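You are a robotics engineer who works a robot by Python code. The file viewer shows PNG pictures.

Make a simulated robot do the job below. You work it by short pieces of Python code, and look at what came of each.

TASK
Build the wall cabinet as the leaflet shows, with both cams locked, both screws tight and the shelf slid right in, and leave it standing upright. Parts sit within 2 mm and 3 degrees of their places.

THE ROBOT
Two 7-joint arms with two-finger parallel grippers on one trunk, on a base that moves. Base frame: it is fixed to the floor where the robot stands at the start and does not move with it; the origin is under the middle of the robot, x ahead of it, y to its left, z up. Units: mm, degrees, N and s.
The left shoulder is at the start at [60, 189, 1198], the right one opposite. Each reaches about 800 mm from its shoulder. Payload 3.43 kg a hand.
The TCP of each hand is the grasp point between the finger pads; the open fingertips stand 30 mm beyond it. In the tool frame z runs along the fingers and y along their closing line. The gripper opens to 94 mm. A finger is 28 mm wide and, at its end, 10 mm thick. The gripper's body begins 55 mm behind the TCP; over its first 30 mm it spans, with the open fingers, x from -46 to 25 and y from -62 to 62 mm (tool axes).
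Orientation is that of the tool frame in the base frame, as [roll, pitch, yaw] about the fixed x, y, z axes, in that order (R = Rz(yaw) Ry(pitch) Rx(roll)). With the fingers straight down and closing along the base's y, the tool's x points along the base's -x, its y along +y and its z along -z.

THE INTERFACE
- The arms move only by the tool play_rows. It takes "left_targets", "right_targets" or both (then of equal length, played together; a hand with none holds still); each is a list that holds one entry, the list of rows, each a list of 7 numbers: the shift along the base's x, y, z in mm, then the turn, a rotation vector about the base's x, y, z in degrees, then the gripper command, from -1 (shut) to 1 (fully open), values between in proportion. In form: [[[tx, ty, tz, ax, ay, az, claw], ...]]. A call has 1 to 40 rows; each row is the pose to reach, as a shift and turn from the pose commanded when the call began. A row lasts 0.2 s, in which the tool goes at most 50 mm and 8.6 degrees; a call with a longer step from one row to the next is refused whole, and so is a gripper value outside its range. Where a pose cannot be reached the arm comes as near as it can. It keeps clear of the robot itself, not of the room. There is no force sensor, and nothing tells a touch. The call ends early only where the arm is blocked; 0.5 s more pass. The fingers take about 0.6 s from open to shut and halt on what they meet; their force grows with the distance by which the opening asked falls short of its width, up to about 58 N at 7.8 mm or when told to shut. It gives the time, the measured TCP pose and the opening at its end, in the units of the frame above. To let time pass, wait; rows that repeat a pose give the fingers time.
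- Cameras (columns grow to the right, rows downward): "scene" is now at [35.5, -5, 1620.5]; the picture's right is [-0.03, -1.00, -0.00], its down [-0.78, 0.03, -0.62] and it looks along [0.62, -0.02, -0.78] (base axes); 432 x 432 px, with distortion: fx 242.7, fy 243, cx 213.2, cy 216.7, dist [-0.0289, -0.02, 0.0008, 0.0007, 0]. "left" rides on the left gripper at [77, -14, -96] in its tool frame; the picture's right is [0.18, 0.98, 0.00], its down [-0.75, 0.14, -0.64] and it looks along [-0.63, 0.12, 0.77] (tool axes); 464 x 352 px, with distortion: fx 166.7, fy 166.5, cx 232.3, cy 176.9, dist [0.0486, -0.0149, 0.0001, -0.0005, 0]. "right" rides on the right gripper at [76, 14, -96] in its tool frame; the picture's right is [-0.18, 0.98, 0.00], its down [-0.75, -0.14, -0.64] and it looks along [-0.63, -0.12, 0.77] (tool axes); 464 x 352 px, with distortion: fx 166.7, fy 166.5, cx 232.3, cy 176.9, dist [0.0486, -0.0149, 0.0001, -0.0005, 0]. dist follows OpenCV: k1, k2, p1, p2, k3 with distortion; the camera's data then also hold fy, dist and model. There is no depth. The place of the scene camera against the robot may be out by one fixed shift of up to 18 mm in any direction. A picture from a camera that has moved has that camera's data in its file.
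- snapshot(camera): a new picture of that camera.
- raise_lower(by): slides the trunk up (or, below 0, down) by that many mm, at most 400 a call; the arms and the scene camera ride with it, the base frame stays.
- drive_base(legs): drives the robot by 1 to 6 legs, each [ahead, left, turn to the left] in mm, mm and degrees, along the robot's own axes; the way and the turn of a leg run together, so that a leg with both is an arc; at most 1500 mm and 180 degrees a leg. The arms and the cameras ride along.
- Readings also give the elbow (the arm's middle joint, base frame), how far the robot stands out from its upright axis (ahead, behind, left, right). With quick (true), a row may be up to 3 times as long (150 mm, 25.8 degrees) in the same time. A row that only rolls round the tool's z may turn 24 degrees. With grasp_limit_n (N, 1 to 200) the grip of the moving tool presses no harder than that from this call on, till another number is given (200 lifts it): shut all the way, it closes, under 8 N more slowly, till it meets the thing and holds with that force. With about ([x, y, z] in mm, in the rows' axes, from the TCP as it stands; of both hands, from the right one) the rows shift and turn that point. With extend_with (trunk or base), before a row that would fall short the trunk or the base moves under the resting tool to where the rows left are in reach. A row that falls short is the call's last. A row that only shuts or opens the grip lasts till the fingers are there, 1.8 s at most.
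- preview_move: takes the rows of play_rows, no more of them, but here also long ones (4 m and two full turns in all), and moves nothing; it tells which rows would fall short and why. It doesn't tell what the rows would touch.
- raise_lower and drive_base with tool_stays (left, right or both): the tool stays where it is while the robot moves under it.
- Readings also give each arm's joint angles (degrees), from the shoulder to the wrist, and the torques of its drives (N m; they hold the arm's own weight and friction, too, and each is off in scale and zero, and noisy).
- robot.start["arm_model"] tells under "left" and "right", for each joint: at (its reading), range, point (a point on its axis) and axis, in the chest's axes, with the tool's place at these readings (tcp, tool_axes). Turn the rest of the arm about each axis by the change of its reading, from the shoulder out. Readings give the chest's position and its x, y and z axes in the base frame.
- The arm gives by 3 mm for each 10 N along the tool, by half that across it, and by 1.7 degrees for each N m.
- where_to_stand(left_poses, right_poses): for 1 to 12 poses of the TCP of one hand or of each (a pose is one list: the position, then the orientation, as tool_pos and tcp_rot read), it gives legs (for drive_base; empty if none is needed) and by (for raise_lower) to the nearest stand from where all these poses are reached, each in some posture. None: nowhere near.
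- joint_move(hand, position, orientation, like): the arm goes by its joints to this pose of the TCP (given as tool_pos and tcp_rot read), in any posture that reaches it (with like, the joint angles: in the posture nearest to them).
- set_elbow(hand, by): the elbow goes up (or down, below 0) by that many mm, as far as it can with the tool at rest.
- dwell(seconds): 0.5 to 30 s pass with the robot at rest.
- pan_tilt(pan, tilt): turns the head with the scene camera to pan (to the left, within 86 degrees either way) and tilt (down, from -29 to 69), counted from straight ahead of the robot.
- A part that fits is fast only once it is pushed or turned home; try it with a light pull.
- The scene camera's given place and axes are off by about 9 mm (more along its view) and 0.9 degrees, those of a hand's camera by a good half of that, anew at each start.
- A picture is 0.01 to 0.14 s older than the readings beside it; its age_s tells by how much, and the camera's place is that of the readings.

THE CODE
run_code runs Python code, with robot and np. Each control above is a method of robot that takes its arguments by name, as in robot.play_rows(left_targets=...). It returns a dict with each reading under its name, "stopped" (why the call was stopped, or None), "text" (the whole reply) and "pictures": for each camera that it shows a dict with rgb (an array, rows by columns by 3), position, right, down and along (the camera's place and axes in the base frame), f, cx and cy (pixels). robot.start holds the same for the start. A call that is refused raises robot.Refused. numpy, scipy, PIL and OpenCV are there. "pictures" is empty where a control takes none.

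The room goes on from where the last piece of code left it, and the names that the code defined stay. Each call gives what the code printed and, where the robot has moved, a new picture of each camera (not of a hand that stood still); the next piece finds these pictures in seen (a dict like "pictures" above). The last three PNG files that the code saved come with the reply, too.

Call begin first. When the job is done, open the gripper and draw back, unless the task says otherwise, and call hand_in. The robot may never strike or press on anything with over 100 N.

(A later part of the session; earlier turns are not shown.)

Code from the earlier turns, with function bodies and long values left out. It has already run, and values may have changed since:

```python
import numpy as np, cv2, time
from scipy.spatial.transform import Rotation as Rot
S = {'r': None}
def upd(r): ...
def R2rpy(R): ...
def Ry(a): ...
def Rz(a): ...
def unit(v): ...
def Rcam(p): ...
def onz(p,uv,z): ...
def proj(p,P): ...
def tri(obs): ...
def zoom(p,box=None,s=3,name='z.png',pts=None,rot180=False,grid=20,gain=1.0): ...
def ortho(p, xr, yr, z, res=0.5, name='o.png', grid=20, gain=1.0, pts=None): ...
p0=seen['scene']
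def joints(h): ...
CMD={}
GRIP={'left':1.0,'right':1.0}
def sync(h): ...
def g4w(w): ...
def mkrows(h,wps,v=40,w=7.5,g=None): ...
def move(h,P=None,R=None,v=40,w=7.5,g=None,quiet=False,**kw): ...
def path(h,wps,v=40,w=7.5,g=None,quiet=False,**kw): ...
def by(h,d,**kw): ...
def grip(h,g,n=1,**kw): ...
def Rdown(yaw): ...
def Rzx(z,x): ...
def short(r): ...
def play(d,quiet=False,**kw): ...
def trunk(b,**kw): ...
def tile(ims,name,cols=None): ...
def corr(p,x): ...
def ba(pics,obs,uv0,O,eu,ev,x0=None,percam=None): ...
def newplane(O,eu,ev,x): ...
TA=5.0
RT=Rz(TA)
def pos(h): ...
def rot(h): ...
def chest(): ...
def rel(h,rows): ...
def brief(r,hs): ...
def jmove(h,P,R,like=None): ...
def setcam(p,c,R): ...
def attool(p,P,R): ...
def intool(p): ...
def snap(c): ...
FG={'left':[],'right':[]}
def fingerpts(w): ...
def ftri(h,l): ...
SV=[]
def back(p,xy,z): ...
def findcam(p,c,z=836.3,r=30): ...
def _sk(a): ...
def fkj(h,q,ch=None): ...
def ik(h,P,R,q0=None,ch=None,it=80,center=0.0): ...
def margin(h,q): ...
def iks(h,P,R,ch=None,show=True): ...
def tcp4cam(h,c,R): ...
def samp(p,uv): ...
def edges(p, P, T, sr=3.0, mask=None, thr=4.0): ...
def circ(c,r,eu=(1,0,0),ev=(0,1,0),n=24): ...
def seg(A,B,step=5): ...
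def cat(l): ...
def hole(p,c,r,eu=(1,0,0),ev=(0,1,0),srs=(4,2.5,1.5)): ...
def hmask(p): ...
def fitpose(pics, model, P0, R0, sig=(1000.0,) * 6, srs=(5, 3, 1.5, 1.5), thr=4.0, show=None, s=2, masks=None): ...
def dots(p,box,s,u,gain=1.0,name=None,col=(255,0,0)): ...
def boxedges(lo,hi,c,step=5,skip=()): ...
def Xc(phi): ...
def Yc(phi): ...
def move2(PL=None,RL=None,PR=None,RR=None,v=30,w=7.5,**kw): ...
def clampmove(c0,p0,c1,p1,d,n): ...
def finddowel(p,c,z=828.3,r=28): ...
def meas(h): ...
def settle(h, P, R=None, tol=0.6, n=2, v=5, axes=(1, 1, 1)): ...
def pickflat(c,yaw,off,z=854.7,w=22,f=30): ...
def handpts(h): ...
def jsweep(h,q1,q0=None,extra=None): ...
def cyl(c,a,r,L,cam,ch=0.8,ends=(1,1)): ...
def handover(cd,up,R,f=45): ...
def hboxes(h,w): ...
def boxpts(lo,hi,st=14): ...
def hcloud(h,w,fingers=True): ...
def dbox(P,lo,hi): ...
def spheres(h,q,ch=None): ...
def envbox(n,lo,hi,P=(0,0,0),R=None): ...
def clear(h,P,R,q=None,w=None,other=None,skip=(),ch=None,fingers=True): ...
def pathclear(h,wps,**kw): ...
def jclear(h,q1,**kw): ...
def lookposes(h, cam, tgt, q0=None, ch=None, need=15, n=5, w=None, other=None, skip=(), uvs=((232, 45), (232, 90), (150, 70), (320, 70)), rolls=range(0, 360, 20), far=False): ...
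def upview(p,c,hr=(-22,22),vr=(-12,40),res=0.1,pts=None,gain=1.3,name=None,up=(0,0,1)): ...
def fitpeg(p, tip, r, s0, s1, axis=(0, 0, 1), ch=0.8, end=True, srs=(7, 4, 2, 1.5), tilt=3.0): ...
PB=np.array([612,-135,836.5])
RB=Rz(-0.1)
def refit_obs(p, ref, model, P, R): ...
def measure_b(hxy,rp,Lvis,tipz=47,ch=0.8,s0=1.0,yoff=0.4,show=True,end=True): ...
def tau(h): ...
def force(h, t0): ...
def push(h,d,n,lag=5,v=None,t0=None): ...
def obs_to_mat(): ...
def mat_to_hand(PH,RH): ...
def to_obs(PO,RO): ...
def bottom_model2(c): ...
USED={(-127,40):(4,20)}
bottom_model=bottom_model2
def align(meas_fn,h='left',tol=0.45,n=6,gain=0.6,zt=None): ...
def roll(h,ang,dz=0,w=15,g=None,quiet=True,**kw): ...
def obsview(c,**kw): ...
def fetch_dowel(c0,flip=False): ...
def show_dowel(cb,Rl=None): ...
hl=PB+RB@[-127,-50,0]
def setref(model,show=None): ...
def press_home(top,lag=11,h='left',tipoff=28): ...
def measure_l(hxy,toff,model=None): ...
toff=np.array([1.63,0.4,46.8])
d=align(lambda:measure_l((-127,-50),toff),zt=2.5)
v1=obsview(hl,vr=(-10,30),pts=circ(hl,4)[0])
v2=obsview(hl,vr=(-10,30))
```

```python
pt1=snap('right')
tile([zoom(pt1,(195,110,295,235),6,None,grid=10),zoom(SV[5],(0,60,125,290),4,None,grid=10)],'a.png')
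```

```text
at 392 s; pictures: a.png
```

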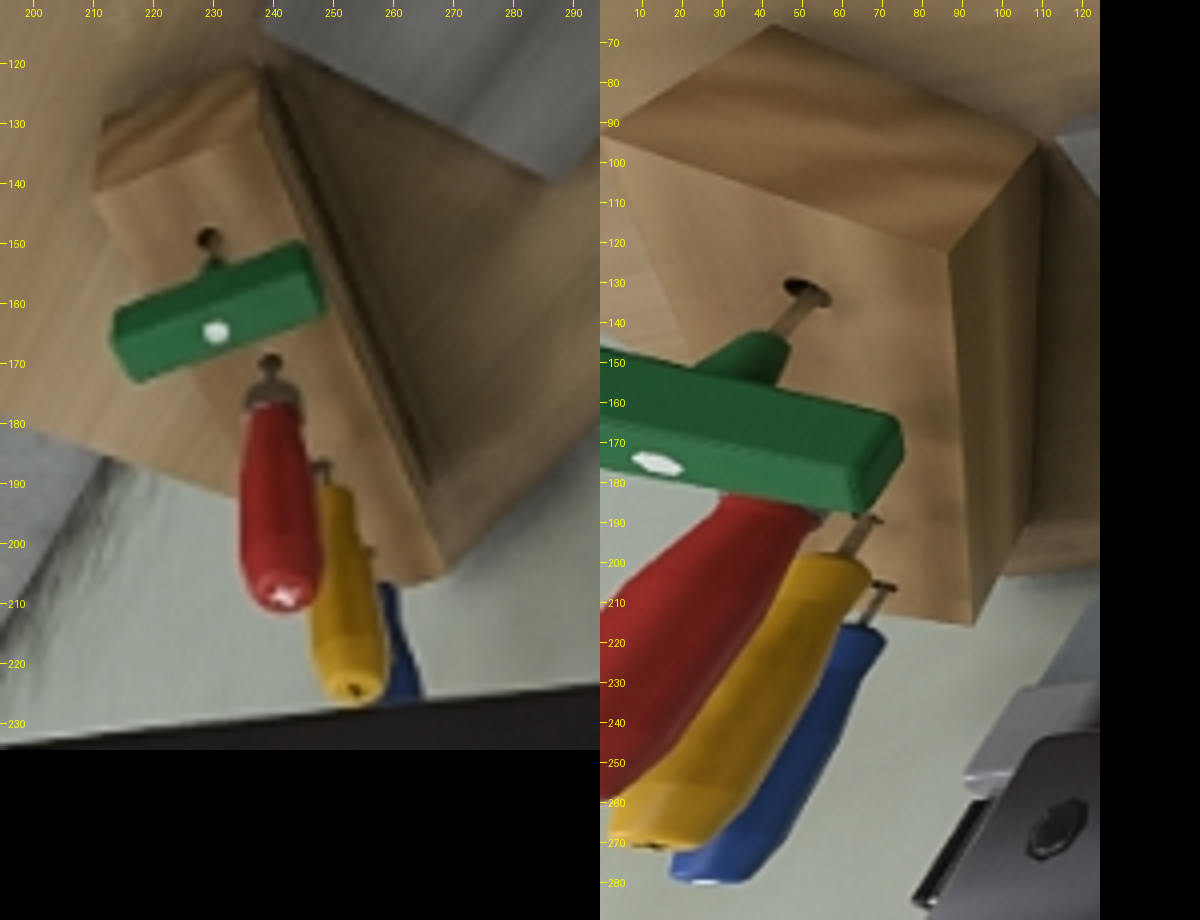

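```python
for n,a,b in (('green top',(230.3,164.7),(13.8,175.2)),('green hole',(229,149),(51,132.5)),('yellow top',(253.5,224.5),(13.5,270.5)),('yellow hole',(248,187),(67,189)),('blk c',(237.3,131),(86.5,122.5)),('blk far',(268.8,205),(92.5,215.5)),('T end',(248.7,160.5),(65,188))):
    print(n,*tri([(pt1,a),(SV[5],b)]))
```

```text
green top [ 789.55 -573.79  959.6 ] [array([0.05, 0.01]), array([-0.14, -0.06])]
green hole [ 787.73 -576.05  895.28] [array([0.11, 0.02]), array([-0.26, -0.16])]
yellow top [ 892.23 -662.54 1018.56] [array([0.04, 0.  ]), array([-0.1 , -0.02])]
yellow hole [ 891.92 -664.97  893.44] [array([0.11, 0.  ]), array([-0.22, -0.09])]
blk c [ 784.73 -528.66  892.71] [array([0.08, 0.01]), array([-0.17, -0.12])]
blk far [ 990.15 -704.45  893.41] [array([-0.16, -0.  ]), array([0.25, 0.09])]
T end [ 817.57 -547.66  960.32] [array([-0.16, -0.01]), array([0.35, 0.15])]
at 392 s; pictures: none, as the robot has not moved
```

```python
print('feet',(RT.T@onz(p0,[(310,299),(318,273),(141,322)],0).T).T.round())
pl=snap('left'); print(S['r']['robot x, y, heading'],chest()[0])
for z in (0,): ortho(FG['left'][3],(-200,1100),(-900,700),0,2.0,'b.png',100)
c,C=chest()
for bx,by_,bz in ((230,-400,1300),(250,-400,1350),(260,-430,1400)):
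    for z in (1005,1100): print(bx,by_,bz,z); iks('right',[840,-620,z],Rdown(-40.7),(np.array([bx,by_,bz]),C))
pp=dict(robot.start['pictures']['right']); pp=setcam(pp,RT.T@pp['position'],RT.T@Rcam(pp)); ortho(pp,(-300,1100),(-900,400),0,2.0,'a.png',100)
```

```text
feet [[ 530. -727.    0.]
 [ 705. -854.    0.]
 [ 519.  400.    0.]]
[198.1, -283.9, 4.8] [ 174.59 -296.85 1290.1 ]
230 -400 1300 1005
   [ 3. 75.  1. 51.  0. 53. 37.] margin 2 zmin 1140
230 -400 1300 1100
   none
250 -400 1350 1005
   [ 3. 76.  6. 53.  0. 45. 37.] margin 10 zmin 1140
250 -400 1350 1100
   [ 3. 63.  5. 62.  0. 50. 37.] margin 5 zmin 1235
260 -430 1400 1005
   [-0. 82.  7. 49.  0. 41. 40.] margin 14 zmin 1140
260 -430 1400 1100
   [ 0. 66.  9. 61.  0. 44. 40.] margin 11 zmin 1235
at 392 s; pictures: b.png, a.png
```

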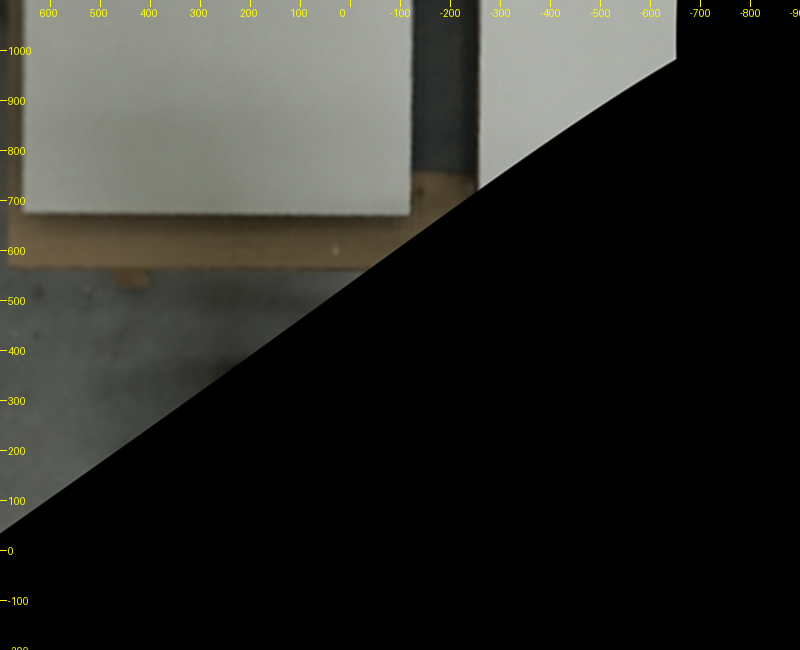

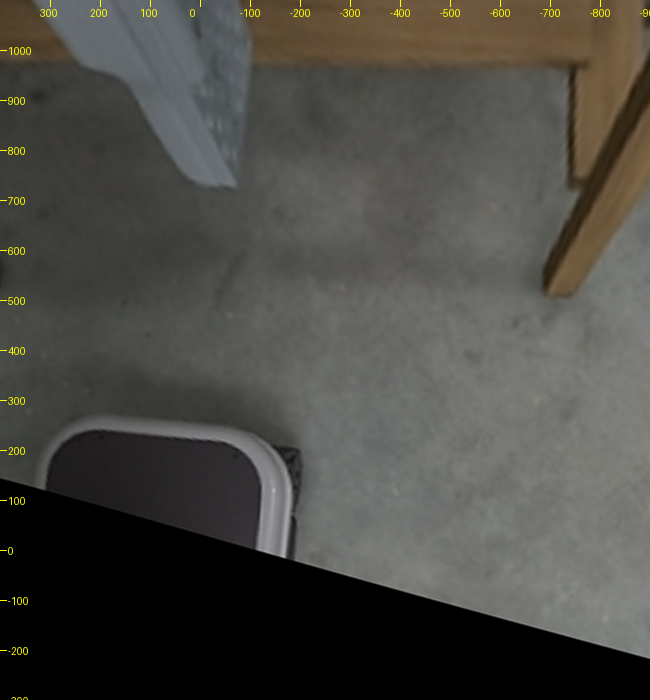

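```python
lib12 = r'''
def base():
    x,y,a=S['r']['robot x, y, heading']; return np.r_[(RT.T@[x,y,0])[:2],a-TA]
def goto(x,y,a=0,**kw):
    b=base(); d=Rz(b[2]).T@[x-b[0],y-b[1],0]; da=a-b[2]
    legs=[[float(d[0]),float(d[1]),0.0]]+([[0,0,float(da)]] if abs(da)>0.8 else [])
    r=upd(robot.drive_base(legs=legs,**kw)); S['last']=r
    for h in ('left','right'): sync(h)
    print('base',base().round(1),r.get('stopped'),short(r),'L',pos('left').round(),'R',pos('right').round())
def height(z,**kw):
    r=upd(robot.raise_lower(by=float(z-chest()[0][2]),**kw)); S['last']=r
    for h in ('left','right'): sync(h)
    print('chest',chest()[0].round(),r.get('stopped'),short(r),'L',pos('left').round(),'R',pos('right').round())
def move(h,P=None,R=None,v=40,w=7.5,g=None,quiet=False,**kw):
    rows=mkrows(h,[(P,R)],v,w,g); q=joints(h)
    if len(rows)>1 or np.linalg.norm(rows[-1][0]-CMD[h][0])>15:
        for Pk,Rk,_ in rows[::2]+rows[-1:]: q,a,b=ik(h,Pk,Rk,q)
        if a>2.5 or b>1: raise RuntimeError(f'not in reach by my model: {a:.0f} mm {b:.0f} deg q {np.round(q)}')
    return play({h:rows},quiet,**kw)
'''
open('lib12.py','w').write(lib12); exec(lib12)
height(1400); goto(260,-400)
move('right',[835,-615,1100],Rdown(-40.7),g=g4w(70))
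pt2=snap('right'); zoom(pt2,(150,40,330,230),4,'a.png',grid=10)
```

```text
chest [ 176. -297. 1400.] None [] L [ 523.   20. 1297.] R [ 739. -457. 1257.]
base [ 259.2 -399.9   -0.1] None [] L [ 609.  -81. 1298.] R [ 824. -559. 1257.]
t=397.6 right: pos [ 837.3 -616.3 1100.4] err [ 2.3 -1.3  0.4] rerr [ 0.3  0.1 -0.1] w 69.7 q [ 3. 67.  4. 67.  0. 43. 37.]
at 398 s; pictures: scene, right, left, a.png
```

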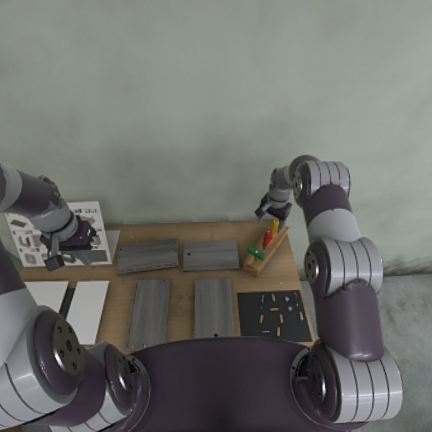

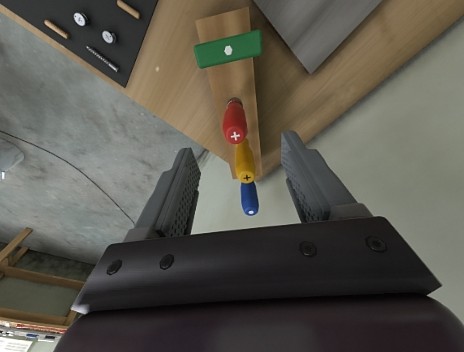

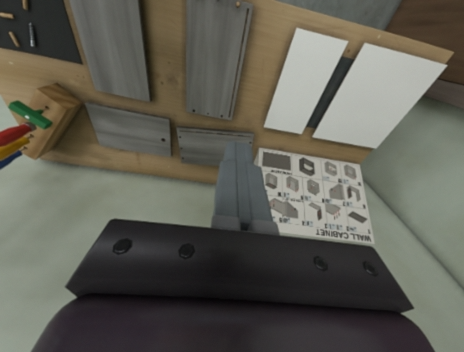

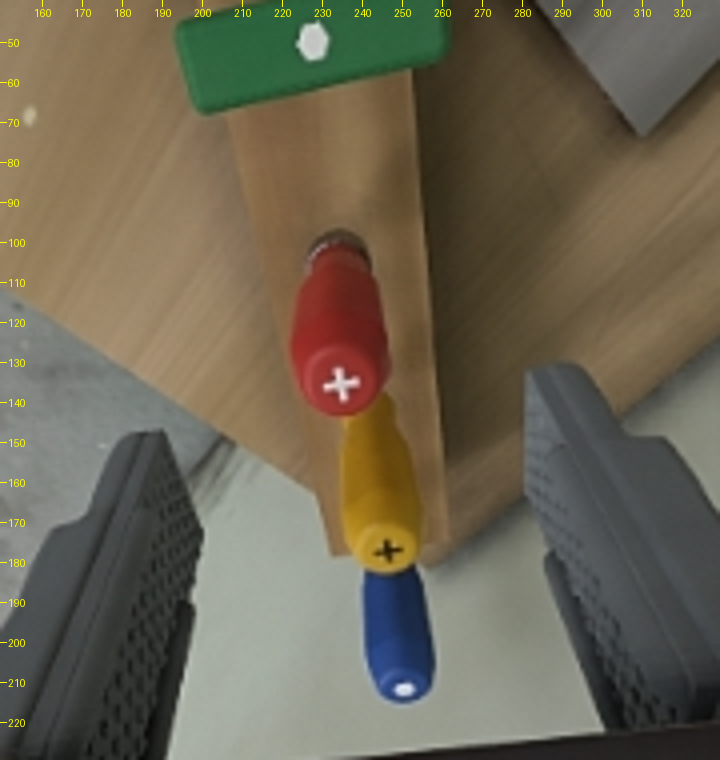

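```python
RT_,e=tri([(pt1,(242,208.8)),(pt2,(234.4,135.3))]); print(RT_,e)
print(tri([(pt1,(253.5,224.5)),(pt2,(246.2,177))]),tri([(pt1,(230.3,164.7)),(pt2,(227.4,49.8))]))
i1=ortho(pt2,(RT_[0]-22,RT_[0]+22),(RT_[1]-22,RT_[1]+22),RT_[2],0.1,None,10)
i2=upview(pt1,np.r_[RT_[:2],893],hr=(-30,30),vr=(-10,145),res=0.25)
i3=upview(SV[4],np.r_[RT_[:2],893],hr=(-30,30),vr=(-10,145),res=0.25)
tile([i1,i2,i3],'a.png')
```

```text
[ 841.44 -624.89 1018.95] [array([0.02, 0.  ]), array([-0.03, -0.01])]
(array([ 891.75, -661.27, 1019.65]), [array([0.21, 0.07]), array([-0.33, -0.15])]) (array([ 790.29, -574.37,  958.4 ]), [array([ 0.24, -0.  ]), array([-0.45, -0.12])])
at 398 s; pictures: a.png
```

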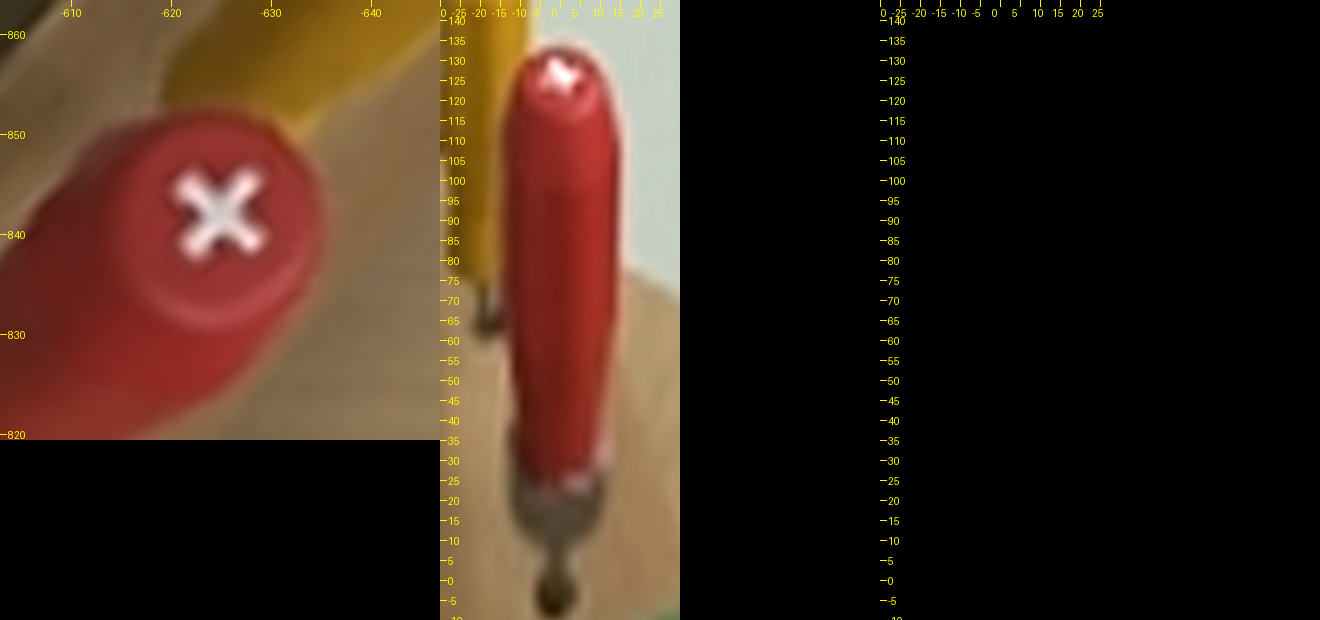

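```python
RHOLE=onz(pt1,[(239.5,170.6)],893.3)[0]; print(RHOLE)
axr=unit(RHOLE-RT_); print(axr)
Rg=Rzx(axr,Rdown(-41)[:,0]); Pg=RT_+axr*35
move('right',Pg-axr*75,Rg,g=g4w(50),quiet=True); print(settle('right',Pg-axr*75))
by('right',axr*75,v=15); print(settle('right',Pg))
grip('right',-1,grasp_limit_n=200)
RED_GRIP=(meas('right'),CMD['right'])
path('right',[(CMD['right'][0]-axr*20,None)],v=5,quiet=True); by('right',-axr*80,v=12)
pr=snap('right'); ps=snap('scene')
```

```text
[ 841.4  -623.44  893.3 ]
[-0.    0.01 -1.  ]
[ 0.35  0.56 -1.2 ]
t=401.1 right: pos [ 842.  -623.9  982. ] err [-0.6 -0.7 -0.8] rerr [ 0.2  0.  -0. ] w 49.2 q [ 4. 89.  2. 48.  1. 42. 36.] 
[0.38 0.26 0.07]
t=402.7 right: pos [ 842.4 -624.3  985. ] err [ 0.4 -1.1  0.1] rerr [0.  0.2 0.1] w 28.6 q [ 4. 88.  2. 48.  1. 42. 36.] 
t=405.6 right: pos [ 842.4 -623.6 1086.4] err [0.4 0.7 1.5] rerr [ 0.   0.2 -0.1] w 28.6 q [ 4. 70.  4. 63.  1. 43. 36.]
at 406 s; pictures: scene, right
```

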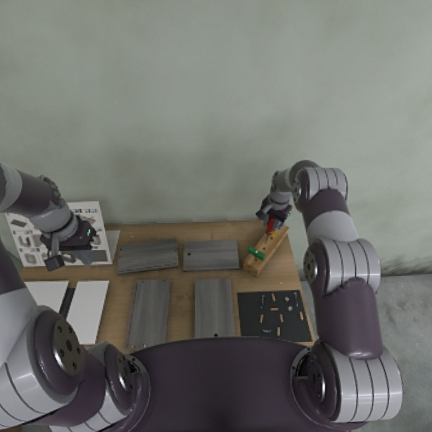

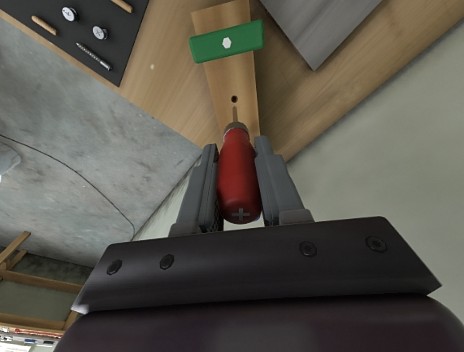

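```python
by('right',[0,0,55],quiet=True)
move('right',[680,-500,1150],Rdown(0))
move('left',[560,-40,1280],quiet=True)
goto(140,-230); height(1270)
move('right',[500,-290,1120],Rdown(0))
pr=snap('right'); zoom(pr,(215,90,260,150),10,'a.png',grid=10)
hl=PB+RB@[-127,-5,0]; head=hl+[0,0,36]
Pw=head+[0,0,155]; print(ik('right',Pw,Rdown(0)))
```

```text
t=408.6 right: pos [ 676.1 -498.  1151.4] err [-3.9  2.   1.4] rerr [-0.2  0.3 -0.1] w 28.6 q [-14.  34.  20. 106.  -0.  21.  14.] 
base [ 145.2 -227.1   -0.4] None [] L [ 439.  129. 1282.] R [ 557. -330. 1152.]
chest [ 144. -228. 1270.] None [] L [ 440.  128. 1152.] R [ 557. -332. 1022.]
t=415.8 right: pos [ 501.8 -289.7 1120.2] err [1.8 0.3 0.2] rerr [-0.1 -0.3 -0.2] w 28.6 q [-24.  16.  16. 117.  -0.  31.  24.] 
(array([-44.34,  37.36,  17.38,  98.98,   0.21,  26.19,  43.84]), 8.55681458235619e-05, 0.0)
at 416 s; pictures: scene, right, left, a.png
```

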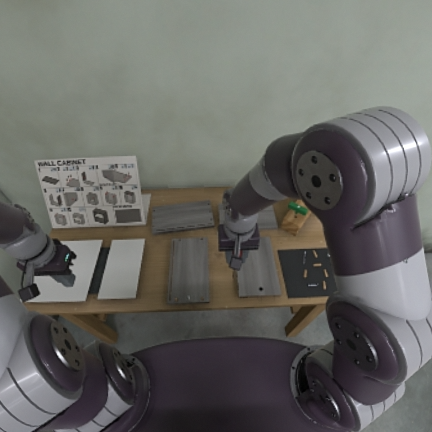

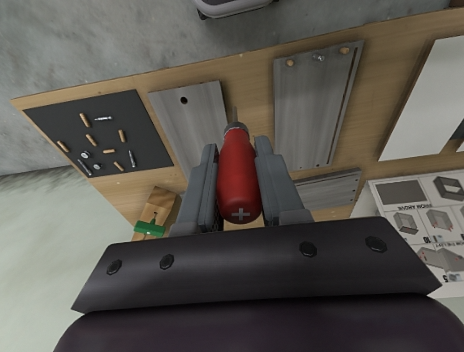

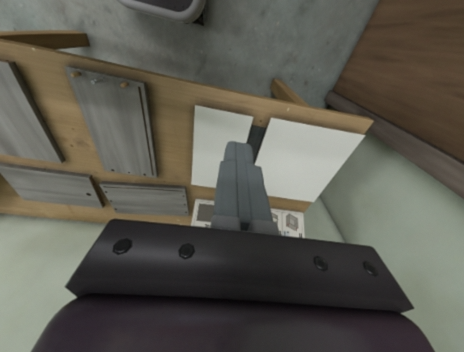

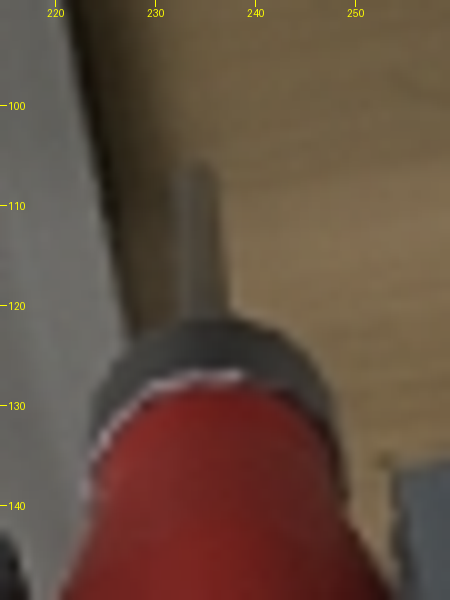

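```python
RLh=Rzx([0,-1,-1],[-1,0,0]); PLh=np.array([565,-112,864.])
o=iks('left',PLh,RLh)
for q in o[:2]:
    print(min(clear('left',PLh,RLh,q,0,(Pw,Rdown(a),ik('right',Pw,Rdown(a))[0],28),skip=('bottom',)) for a in range(-100,180,20)))
    q2=ik('left',PLh+[0,40,90],RLh,q)[0]; print(np.round(q2),jclear('left',q2))
```

```text
[  11.   74.   17.   84. -106.  -46.   97.] margin 43 zmin 959
   [ 11.  71.  25.  78.  73.  47. -81.] margin 8 zmin 959
   [ 11.  58.  54.  53.  66.  49. -71.] margin 6 zmin 959
(15.2, 'table')
[  17.   60.   15.   96. -116.  -49.  103.] (77.8, 'pins')
(15.2, 'table')
[ 17.  55.  23.  90.  63.  49. -76.] (77.8, 'pins')
at 416 s; pictures: none, as the robot has not moved
```

```python
jmove('left',PLh+[0,40,90],RLh,o[0])
move('left',PLh+[0,0,6],v=25)
move('right',head+[0,0,160+45],Rdown(0),quiet=True); move('right',head+[0,0,160+16],v=10)
pl=snap('left'); pr=snap('right'); u=proj(pl,head+[0,0,5])[0]; v=proj(pr,head+[0,0,8])[0]
tile([zoom(pl,(u[0]-40,u[1]-40,u[0]+40,u[1]+40),7,None,grid=10,gain=1.3),zoom(pr,(v[0]-20,v[1]-20,v[0]+20,v[1]+20),14,None,grid=5,gain=1.3)],'a.png')
```

```text
t=418.5 left: pos [563.4 -71.8 953.6] err [-1.6  0.2 -0.4] rerr [-0.2  0.2  0. ] w 0.3 q [  18.   62.   11.   99. -115.  -48.  101.] 
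t=420.4 left: pos [ 562.7 -113.6  872.6] err [-2.3 -1.6  2.6] rerr [-0.1  0.2  0. ] w 0.3 q [  12.   75.   13.   88. -105.  -46.   95.] 
t=422.8 right: pos [ 486.2 -138.6 1047.4] err [ 1.2  1.2 -1.1] rerr [-0.1 -0.2 -0.2] w 28.4 q [-45.  33.  19.  98.  -0.  29.  45.]
at 423 s; pictures: scene, right, left, a.png
```

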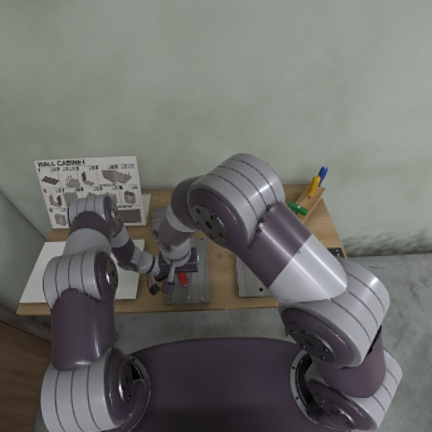

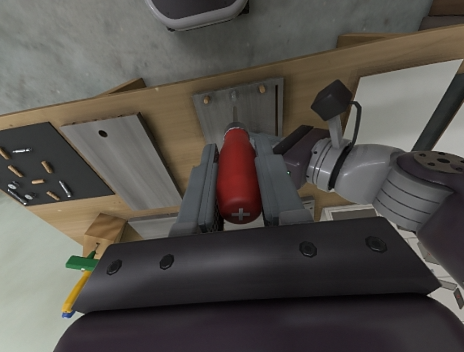

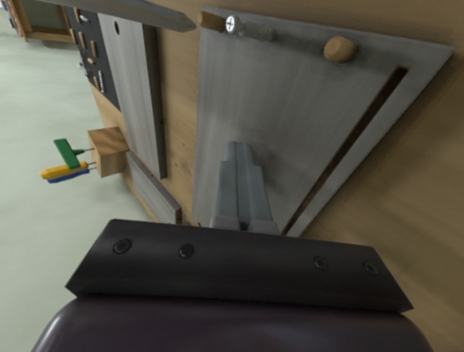

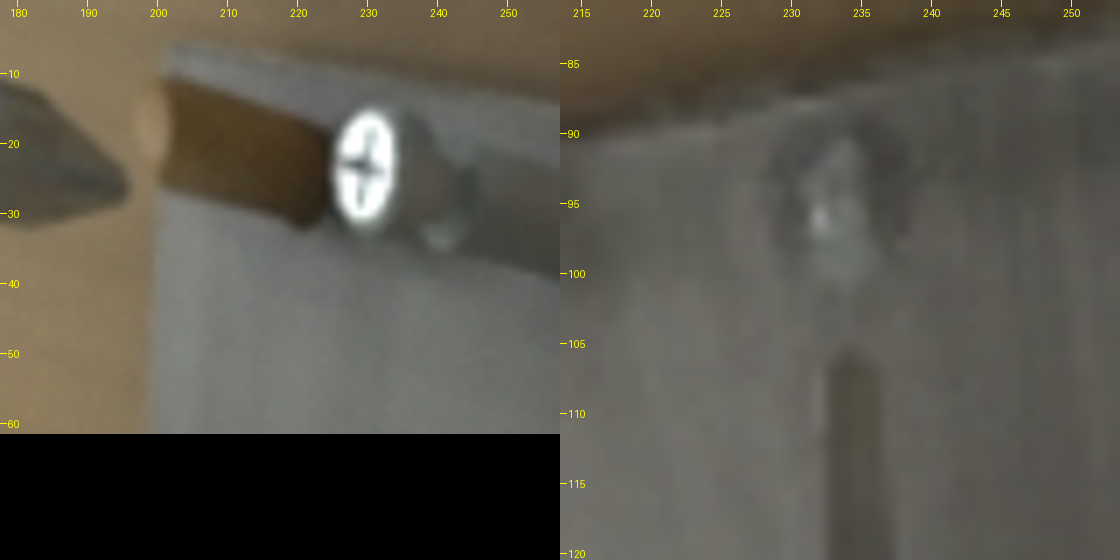

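```python
tp_,e1=tri([(pl,(196,26.5)),(pr,(234.3,105.5))]); hd_,e2=tri([(pl,(229.6,23.5)),(pr,(233.5,98.7))]); print(tp_,hd_,tp_-hd_,e1,e2)
TIP=pr['tR'].T@(tp_-pr['tp']); print('tip in tool',TIP)
push('left',[0,0,-2.5],8,lag=3.0)
pl=snap('left'); pr=snap('right')
tile([upview(pl,hd_,hr=(-12,12),vr=(-8,32),res=0.08),upview(pr,hd_,hr=(-12,12),vr=(-8,32),res=0.08)],'a.png')
```

```text
[ 487.74 -140.37  889.  ] [ 483.81 -140.67  869.47] [ 3.93  0.3  19.53] [array([ 0.42, -1.2 ]), array([-0.01,  0.34])] [array([ 0.31, -0.66]), array([-0.02,  0.2 ])]
tip in tool [ -1.73  -0.65 158.62]
cmd 2.5 went 4.2 lag -0.2 pos [ 564.8 -112.8  867.3] F [-0. -1.  1.] w 0.3
cmd 5.0 went 6.1 lag 0.4 pos [ 564.3 -112.9  865.4] F [-0.  1.  0.] w 0.3
cmd 7.5 went 8.0 lag 1.0 pos [ 563.6 -112.1  863.5] F [ 3.  1. -8.] w 0.3
cmd 10.0 went 8.2 lag 3.3 pos [ 564.1 -112.3  863.3] F [  4.   1. -14.] w 0.3
at 426 s; pictures: scene, left, a.png
```

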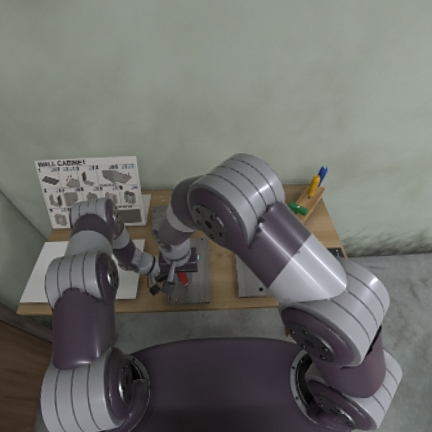

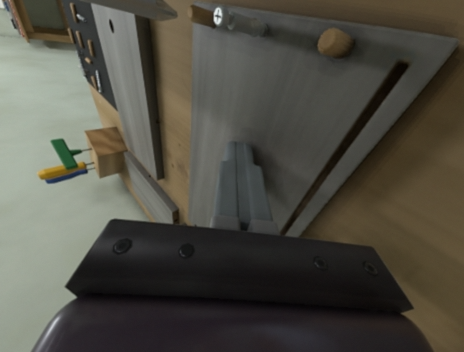

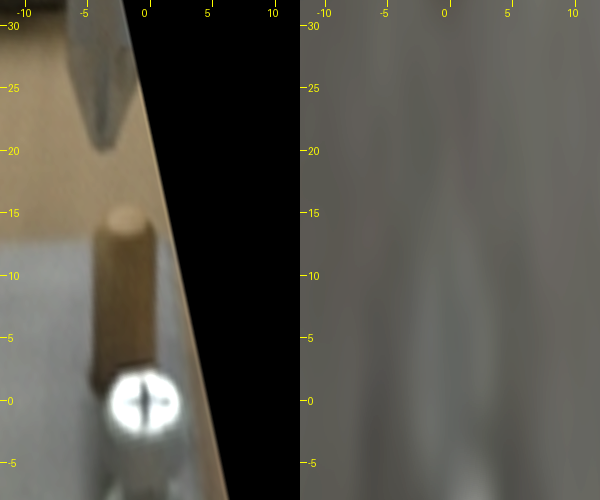

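```python
HD=hd_.copy()
by('right',[-3.4,-0.3,-16],v=5)
def two(hd,s=12,r=16):
    pl=snap('left'); pr=snap('right'); S['pl']=pl;S['pr']=pr
    print('tip-head by pose',pr['tp']+pr['tR']@TIP-hd)
    a=upview(pl,hd,hr=(-12,12),vr=(-12,18),res=0.07); v=proj(pr,hd)[0]
    b=zoom(pr,(v[0]-r,v[1]-r,v[0]+r,v[1]+r),s,None,grid=5,gain=1.5); b=b.point(lambda x:max(0,min(255,(x-60)*2)))
    return tile([a,b],'a.png')
two(HD)
```

```text
t=427.5 right: pos [ 482.7 -139.9 1033.1] err [1.2 0.2 0.6] rerr [-0.1 -0.2 -0.2] w 28.4 q [-45.  35.  20.  98.  -0.  27.  45.] 
tip-head by pose [ 0.71 -0.27  4.56]
at 428 s; pictures: scene, right, a.png
```

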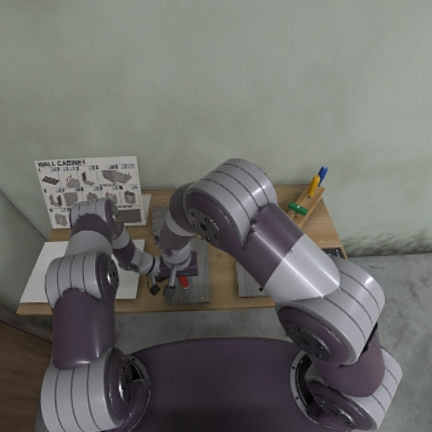

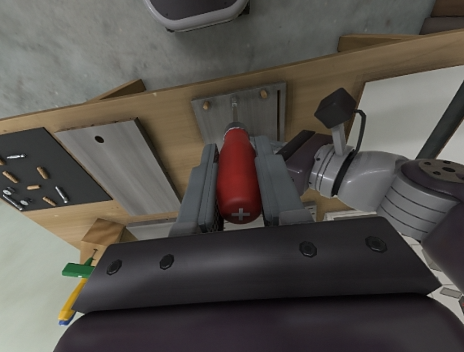

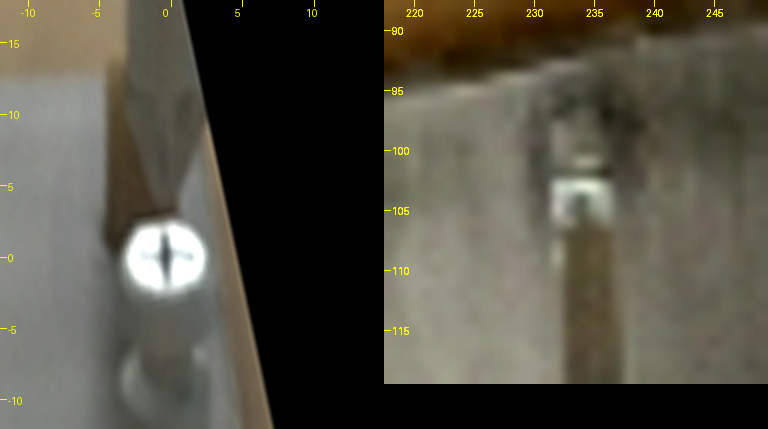

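```python
t0=tau('right'); push('right',[0,0,-2],7,lag=3.5); two(HD)
```

```text
cmd 2.0 went 3.2 lag -1.1 pos [ 482.4 -138.9 1029.4] F [-2. -1.  1.] w 28.4
cmd 4.0 went 4.2 lag -0.1 pos [ 482.  -139.5 1028.4] F [-3. -2.  2.] w 28.4
cmd 6.0 went 6.6 lag -0.5 pos [ 482.3 -139.  1026. ] F [-3. -1. -0.] w 28.5
cmd 8.0 went 6.6 lag 1.5 pos [ 482.  -139.5 1026. ] F [ 1.  1. -6.] w 27.9
cmd 10.0 went 7.0 lag 3.1 pos [ 481.7 -139.  1025.6] F [  1.   4. -13.] w 27.0
cmd 12.0 went 7.1 lag 5.1 pos [ 481.5 -139.3 1025.6] F [ -1.   2. -15.] w 26.9
tip-head by pose [ 0.65  0.23 -2.49]
at 431 s; pictures: scene, right, a.png
```

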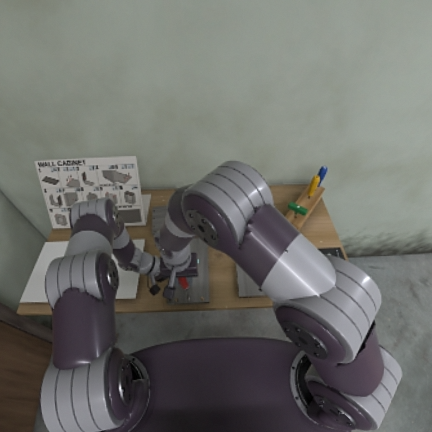

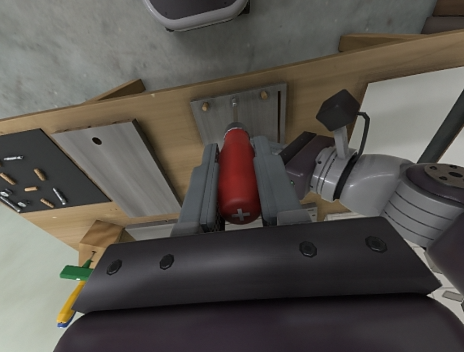

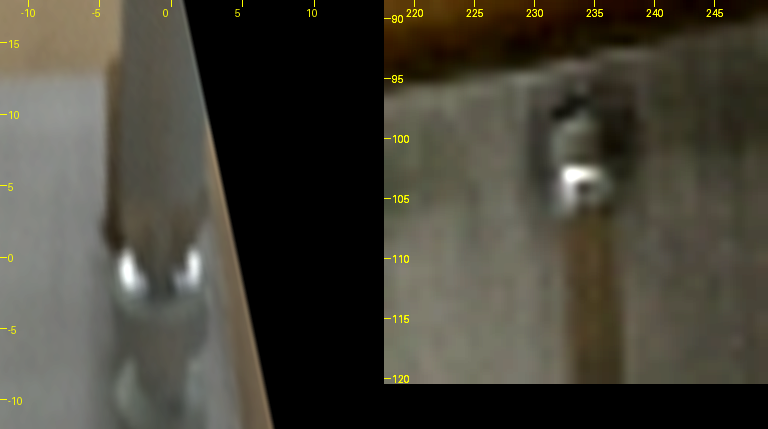

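```python
def twist(h,ang,tip,dz=0,w=15,ax=None,quiet=True,**kw):
    P0,R0=CMD[h]; a=R0@unit(tip if ax is None else ax); T0=P0+R0@tip; n=int(np.ceil(abs(ang)/w)); rows=[]
    for k in range(1,n+1):
        R=Rot.from_rotvec(a*np.radians(ang*k/n)).as_matrix()@R0; rows.append((T0+a*dz*k/n-R@tip,R,GRIP[h]))
    return play({h:rows},quiet,**kw)
def st(h='right'):
    P,R=meas(h); T=P+R@TIP; Tc=CMD[h][0]+CMD[h][1]@TIP
    print('tip',np.round(T,1),'lag',np.round(Tc-T,1),'j7',joints(h)[6],'tau7',tau(h)[6],'w',S['r'][h+'_grip_width'],'rerr',round(np.degrees(Rot.from_matrix(R.T@CMD[h][1]).as_rotvec())[2],1))
def lv(hd=None): return upview(snap('left'),HD if hd is None else hd,hr=(-10,10),vr=(-42,8),res=0.1)
ims=[lv()]; st()
twist('right',60,TIP,0.4,w=8); st(); twist('right',60,TIP,0.4,w=8); st(); ims.append(lv())
twist('right',-60,TIP,0,w=8); st(); twist('right',-60,TIP,0,w=8); st(); ims.append(lv())
tile(ims,'a.png')
```

```text
tip [ 484.5 -140.4  867. ] lag [-1.1 -0.3 -5.1] j7 45.7 tau7 0.09 w 26.9 rerr -0.0
tip [ 483.8 -140.8  866.7] lag [-0.5  0.  -5.2] j7 105.1 tau7 0.21 w 26.9 rerr 0.5
tip [ 483.3 -139.9  866.3] lag [-0.  -0.8 -5.2] j7 166.0 tau7 0.26 w 26.9 rerr 0.6
tip [ 483.9 -141.1  866.5] lag [-0.5  0.3 -5.4] j7 105.0 tau7 0.02 w 26.9 rerr 0.0
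tip [ 485.3 -140.1  866.1] lag [-2.  -0.6 -5. ] j7 45.9 tau7 0.07 w 26.9 rerr -0.2
at 440 s; pictures: scene, a.png
```

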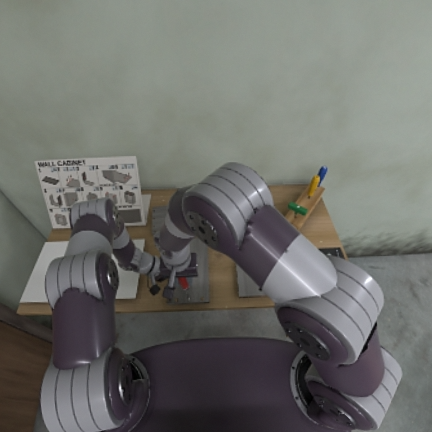

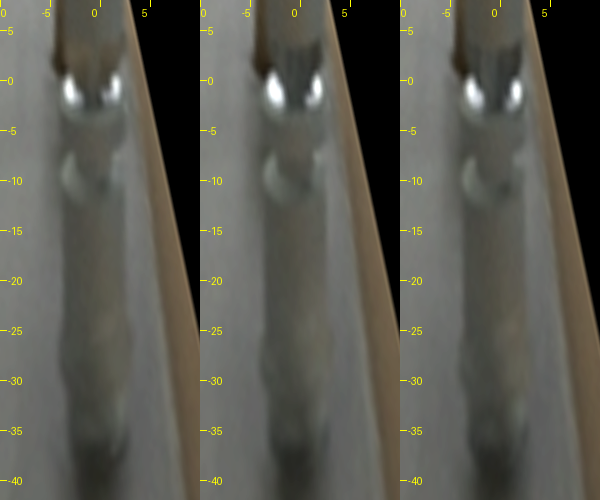

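```python
P,R=CMD['right']; q=joints('right')
print([(a,clear('right',P,R@Rz(a),None,28,skip=('pins',))[0]) for a in range(-210,130,30)])
def stroke(h='right',pitch=2.0,lo=-160,hi=163,lagt=5.0,parts=3,tmax=0.6,w=14):
    sg=1 if h=='right' else -1
    twist(h,lo-sg*joints(h)[6],TIP,0,w=20)
    for k in range(parts):
        P,R=meas(h); lag=((CMD[h][0]+CMD[h][1]@TIP)-(P+R@TIP))@R[:,2]; a=(hi-lo)/parts
        twist(h,a,TIP,pitch*a/360+0.5*(lagt-lag),w=w); st(h)
        if abs(tau(h)[6])>tmax: return True
    return False
```

```text
[(-210, 49.3), (-180, 49.3), (-150, 49.3), (-120, 49.3), (-90, 49.3), (-60, 49.3), (-30, 49.3), (0, 49.3), (30, 49.3), (60, 49.3), (90, 21.3), (120, 26.8)]
at 440 s; pictures: none, as the robot has not moved
```

```python
for i in range(3):
    if stroke(hi=110,lo=-160): break
lv().save('a.png')
```

```text
tip [ 485.  -139.6  865.3] lag [-1.6 -1.2 -4.9] j7 -68.9 tau7 0.16 w 26.9 rerr 0.6
tip [ 485.6 -140.8  865.3] lag [-2.3  0.1 -5.4] j7 19.6 tau7 0.3 w 26.9 rerr 0.4
tip [ 483.5 -142.2  864.5] lag [-0.1  1.5 -4.9] j7 109.1 tau7 0.32 w 26.9 rerr 0.8
tip [ 484.4 -139.6  863.1] lag [-1.1 -1.1 -4.2] j7 -68.3 tau7 0.38 w 27.0 rerr 0.6
tip [ 485.5 -140.2  862.1] lag [-2.1 -0.6 -4.1] j7 20.4 tau7 0.38 w 26.9 rerr 0.7
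tip [ 484.5 -141.6  861.9] lag [-1.2  0.9 -4.8] j7 110.5 tau7 0.34 w 26.9 rerr 0.8
tip [ 484.2 -138.6  861. ] lag [-0.9 -2.1 -4.5] j7 -68.0 tau7 0.28 w 26.9 rerr 0.3
tip [ 485.5 -139.8  860.5] lag [-2.2 -1.  -4.8] j7 20.3 tau7 0.48 w 26.9 rerr 0.9
tip [ 484.6 -142.   859.6] lag [-1.2  1.3 -4.5] j7 109.3 tau7 0.36 w 26.9 rerr 1.0
at 466 s; pictures: scene, right, a.png
```

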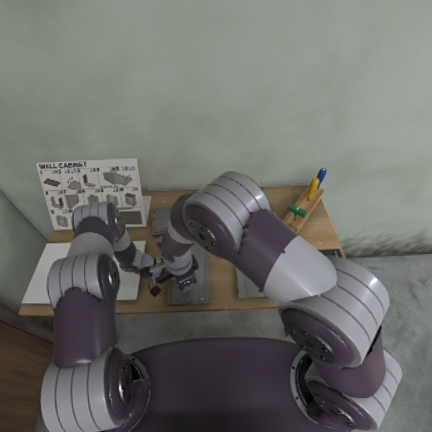

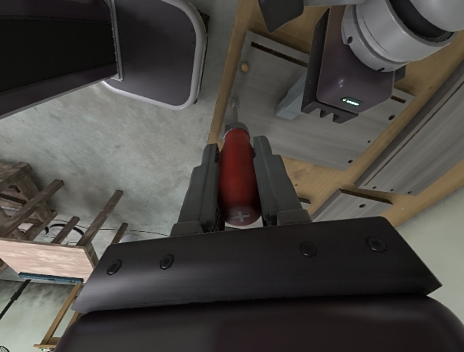

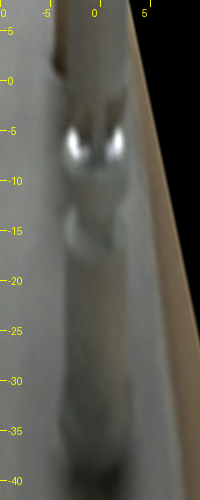

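```python
done=stroke(hi=110,lo=-160,parts=9,pitch=2.7,tmax=0.62,w=8); print(done)
lv().save('a.png')
```

```text
tip [ 482.6 -139.8  859.7] lag [ 0.8 -0.9 -5.2] j7 -127.3 tau7 0.32 w 27.0 rerr 1.2
tip [ 483.6 -139.4  859.4] lag [-0.2 -1.3 -5. ] j7 -97.3 tau7 0.47 w 27.0 rerr 0.9
tip [ 483.9 -139.3  858.6] lag [-0.5 -1.5 -4.4] j7 -67.8 tau7 0.45 w 27.0 rerr 1.0
tip [ 485.6 -139.6  858. ] lag [-2.2 -1.2 -4.3] j7 -38.5 tau7 0.39 w 26.9 rerr 0.9
tip [ 485.3 -139.5  858.5] lag [-1.9 -1.2 -5.4] j7 -8.7 tau7 0.11 w 26.9 rerr 0.4
tip [ 486.4 -140.4  858. ] lag [-3.  -0.4 -4.9] j7 20.5 tau7 0.42 w 26.9 rerr 1.0
tip [ 485.7 -141.2  858.3] lag [-2.2  0.5 -5.5] j7 50.3 tau7 0.56 w 26.9 rerr 1.1
!! stopped in row 4 (right hand): the arm was blocked; the commanded pose is now the measured one []
t=479.8 right: pos [ 483.2 -137.5 1018. ] err [0. 0. 0.] rerr [0. 0. 0.] w 26.9 q [-45.  33.  32.  89.  -1.  26.  80.] 
Traceback (most recent call last):
  File "code102", line 2, in <module>
    done=stroke(hi=110,lo=-160,parts=9,pitch=2.7,tmax=0.62,w=8); print(done)
  File "code100", line 9, in stroke
    twist(h,a,TIP,pitch*a/360+0.5*(lagt-lag),w=w); st(h)
    ~~~~~^^^^^^^^^^^^^^^^^^^^^^^^^^^^^^^^^^^^^^^^
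  File "code99", line 6, in twist
    return play({h:rows},quiet,**kw)
RuntimeError: move did not complete
at 480 s; pictures: scene, right
```

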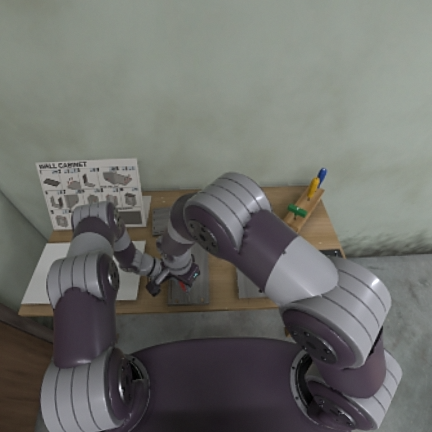

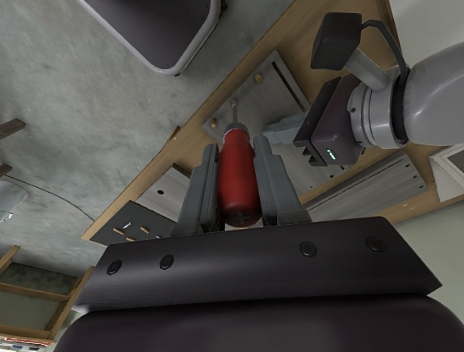

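```python
print(tau('right'),S['last']['stopped'])
by('right',[0,0,25],v=6)
pl=snap('left')
def fitb(pics,sig=(3,3,1,0.15,0.15,1),show=None):
    P,R,info=fitpose(pics,bottom_model,PB,RB,sig,srs=(7,5,3,1.5,1.5),show=show); print('bottom',P,R2rpy(R),info['n'],info['inl'],info['med']); return P,R
USED[(-127,-5)]=(3.3,28)
P_,R_=fitb([pl],show='b.png')
c=P_+R_@[-127,-5,0]
upview(pl,c,hr=(-12,12),vr=(-8,35),res=0.07,name='a.png',pts=np.r_[circ(c,3.75)[0],circ(c+[0,0,27.5],3.2)[0]],gain=1.6)
```

```text
[ -0.31 -17.26  -7.44  -3.52  -0.1   -0.16   0.03] stopped in row 4 (right hand): the arm was blocked; the commanded pose is now the measured one
t=481.0 right: pos [ 483.6 -138.4 1045.2] err [ 0.4 -0.8  2.2] rerr [ 0.2 -0.1  0.1] w 26.9 q [-45.  29.  31.  91.  -1.  28.  79.] 
bottom [ 612.31 -133.6   835.29] [ 0.01  0.   -0.22] 165 162 0.14
at 481 s; pictures: scene, right, b.png, a.png
```

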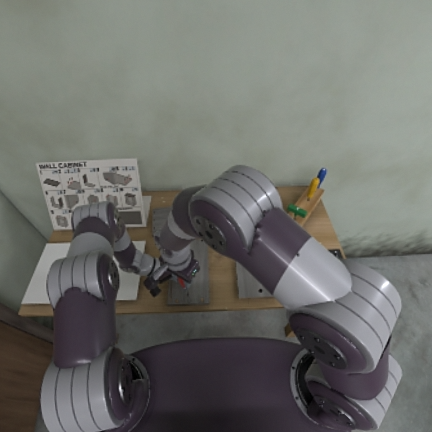

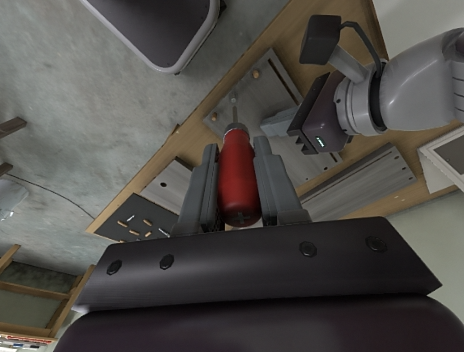

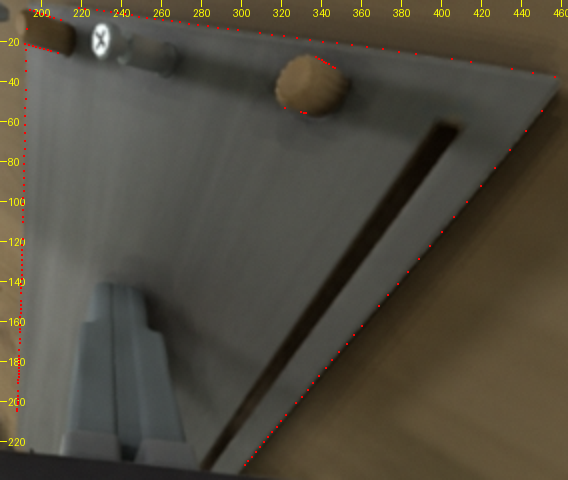

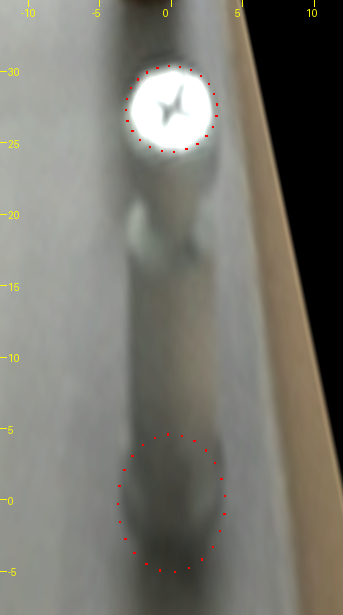

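```python
by('left',[0,0,12],v=6,quiet=True); by('left',[0,50,90],quiet=True)
jmove('left',[450,100,1130],Rdown(20),[20,15,20,115,0,35,0])
def to_tools():
    move('right',[540,-330,1050+chest()[0][2]-1200],Rdown(0),quiet=True)
    height(1400); goto(260,-400)
by('right',[0,0,50],quiet=True)
to_tools()
def over_hole(Hh,tip,R,up=25):
    move('right',Hh+[0,0,100]-R@tip,R,quiet=True); move('right',Hh+[0,0,up]-R@tip,R,v=20,quiet=True)
    pr=snap('right'); c,rr,e=hole(pr,Hh,5,srs=(4,3,2)); T=pr['tp']+pr['tR']@tip; print('hole',c,rr,e,'tip',T)
    v=proj(pr,Hh)[0]; dots(pr,(v[0]-20,v[1]-20,v[0]+20,v[1]+20),10,proj(pr,np.r_[circ(c,rr)[0],[T]]),1.2,'a.png'); return c,T
c,T=over_hole(RHOLE,TIP,Rdown(-41))
```

```text
t=485.8 left: pos [ 450.8   99.5 1129.6] err [ 0.8 -0.5 -0.4] rerr [-0.1  0.1 -0.3] w 0.3 q [ 30.   6.  25. 122.   0.  27. -10.] 
chest [ 144. -228. 1398.] None [] L [ 451.   99. 1245.] R [ 542. -331. 1250.]
base [ 257.9 -403.1   -0.3] None [] L [ 565.  -72. 1246.] R [ 657. -505. 1250.]
hole [ 840.48 -622.29  893.3 ] 4.8030389275455905 0.20750799799224717 tip [ 838.77 -622.94  917.24]
at 497 s; pictures: scene, right, left, a.png
```

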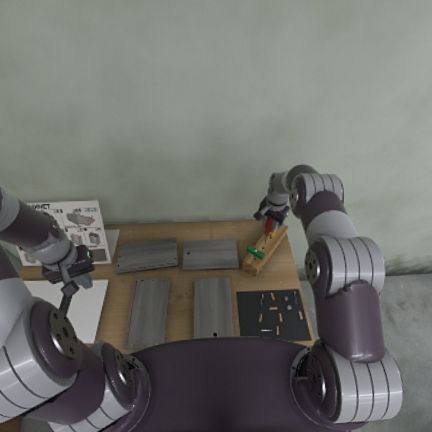

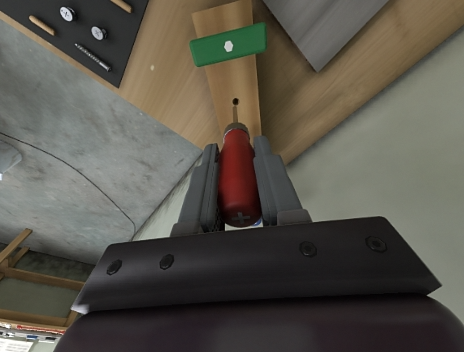

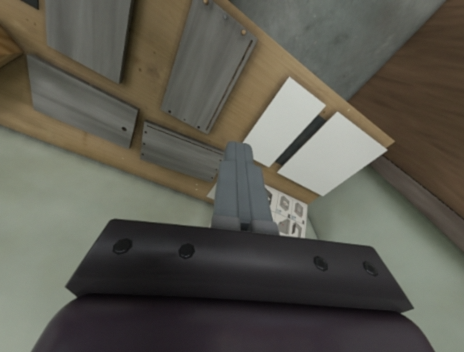

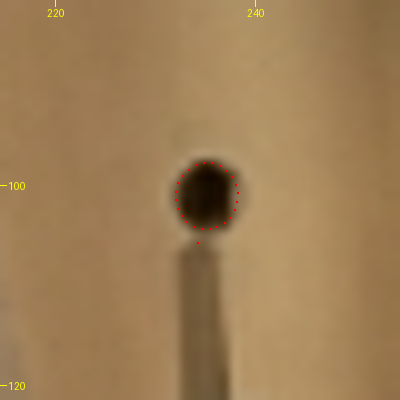

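```python
def drop_in(c,T,zrest,wopen=50,up=80):
    by('right',np.r_[(c-T)[:2],-15],v=6,quiet=True); t0=tau('right')
    by('right',[0,0,-20],v=6,quiet=True); print('F',force('right',t0),'lag',CMD['right'][0]-pos('right'))
    assert abs(force('right',t0)[2])<10
    move('right',np.r_[CMD['right'][0][:2],zrest+8],v=10,quiet=True)
    l=push('right',[0,0,-2.5],6,lag=1.5)
    by('right',[0,0,max(l,0)],quiet=True); grip('right',g4w(wopen),3,quiet=True); by('right',[0,0,up],v=20)
drop_in(c,T,984,up=110)
pr=snap('right'); zoom(pr,(170,60,310,220),3,'a.png')
```

```text
F [-6.06 -1.08  3.5 ] lag [ 0.37 -1.13 -1.58]
cmd 2.5 went 2.7 lag -0.0 pos [ 841.2 -620.2  989.5] F [-2.  2.  1.] w 26.9
cmd 5.0 went 5.1 lag 0.0 pos [ 842.7 -619.7  987. ] F [ 2.  1. -0.] w 26.9
cmd 7.5 went 6.7 lag 0.9 pos [ 841.7 -620.6  985.4] F [ 4.  0. -3.] w 26.9
cmd 10.0 went 9.5 lag 0.6 pos [ 841.4 -620.4  982.6] F [ 1.  2. -1.] w 26.9
cmd 12.5 went 10.6 lag 2.0 pos [ 841.2 -620.5  981.5] F [ 6.  3. -9.] w 26.9
t=506.9 right: pos [ 840.7 -619.8 1091.8] err [-1.6  1.3  0.3] rerr [-0.2 -0.2 -0.1] w 49.9 q [ 3. 63. 17. 54. -0. 45. 38.]
at 507 s; pictures: scene, right, a.png
```

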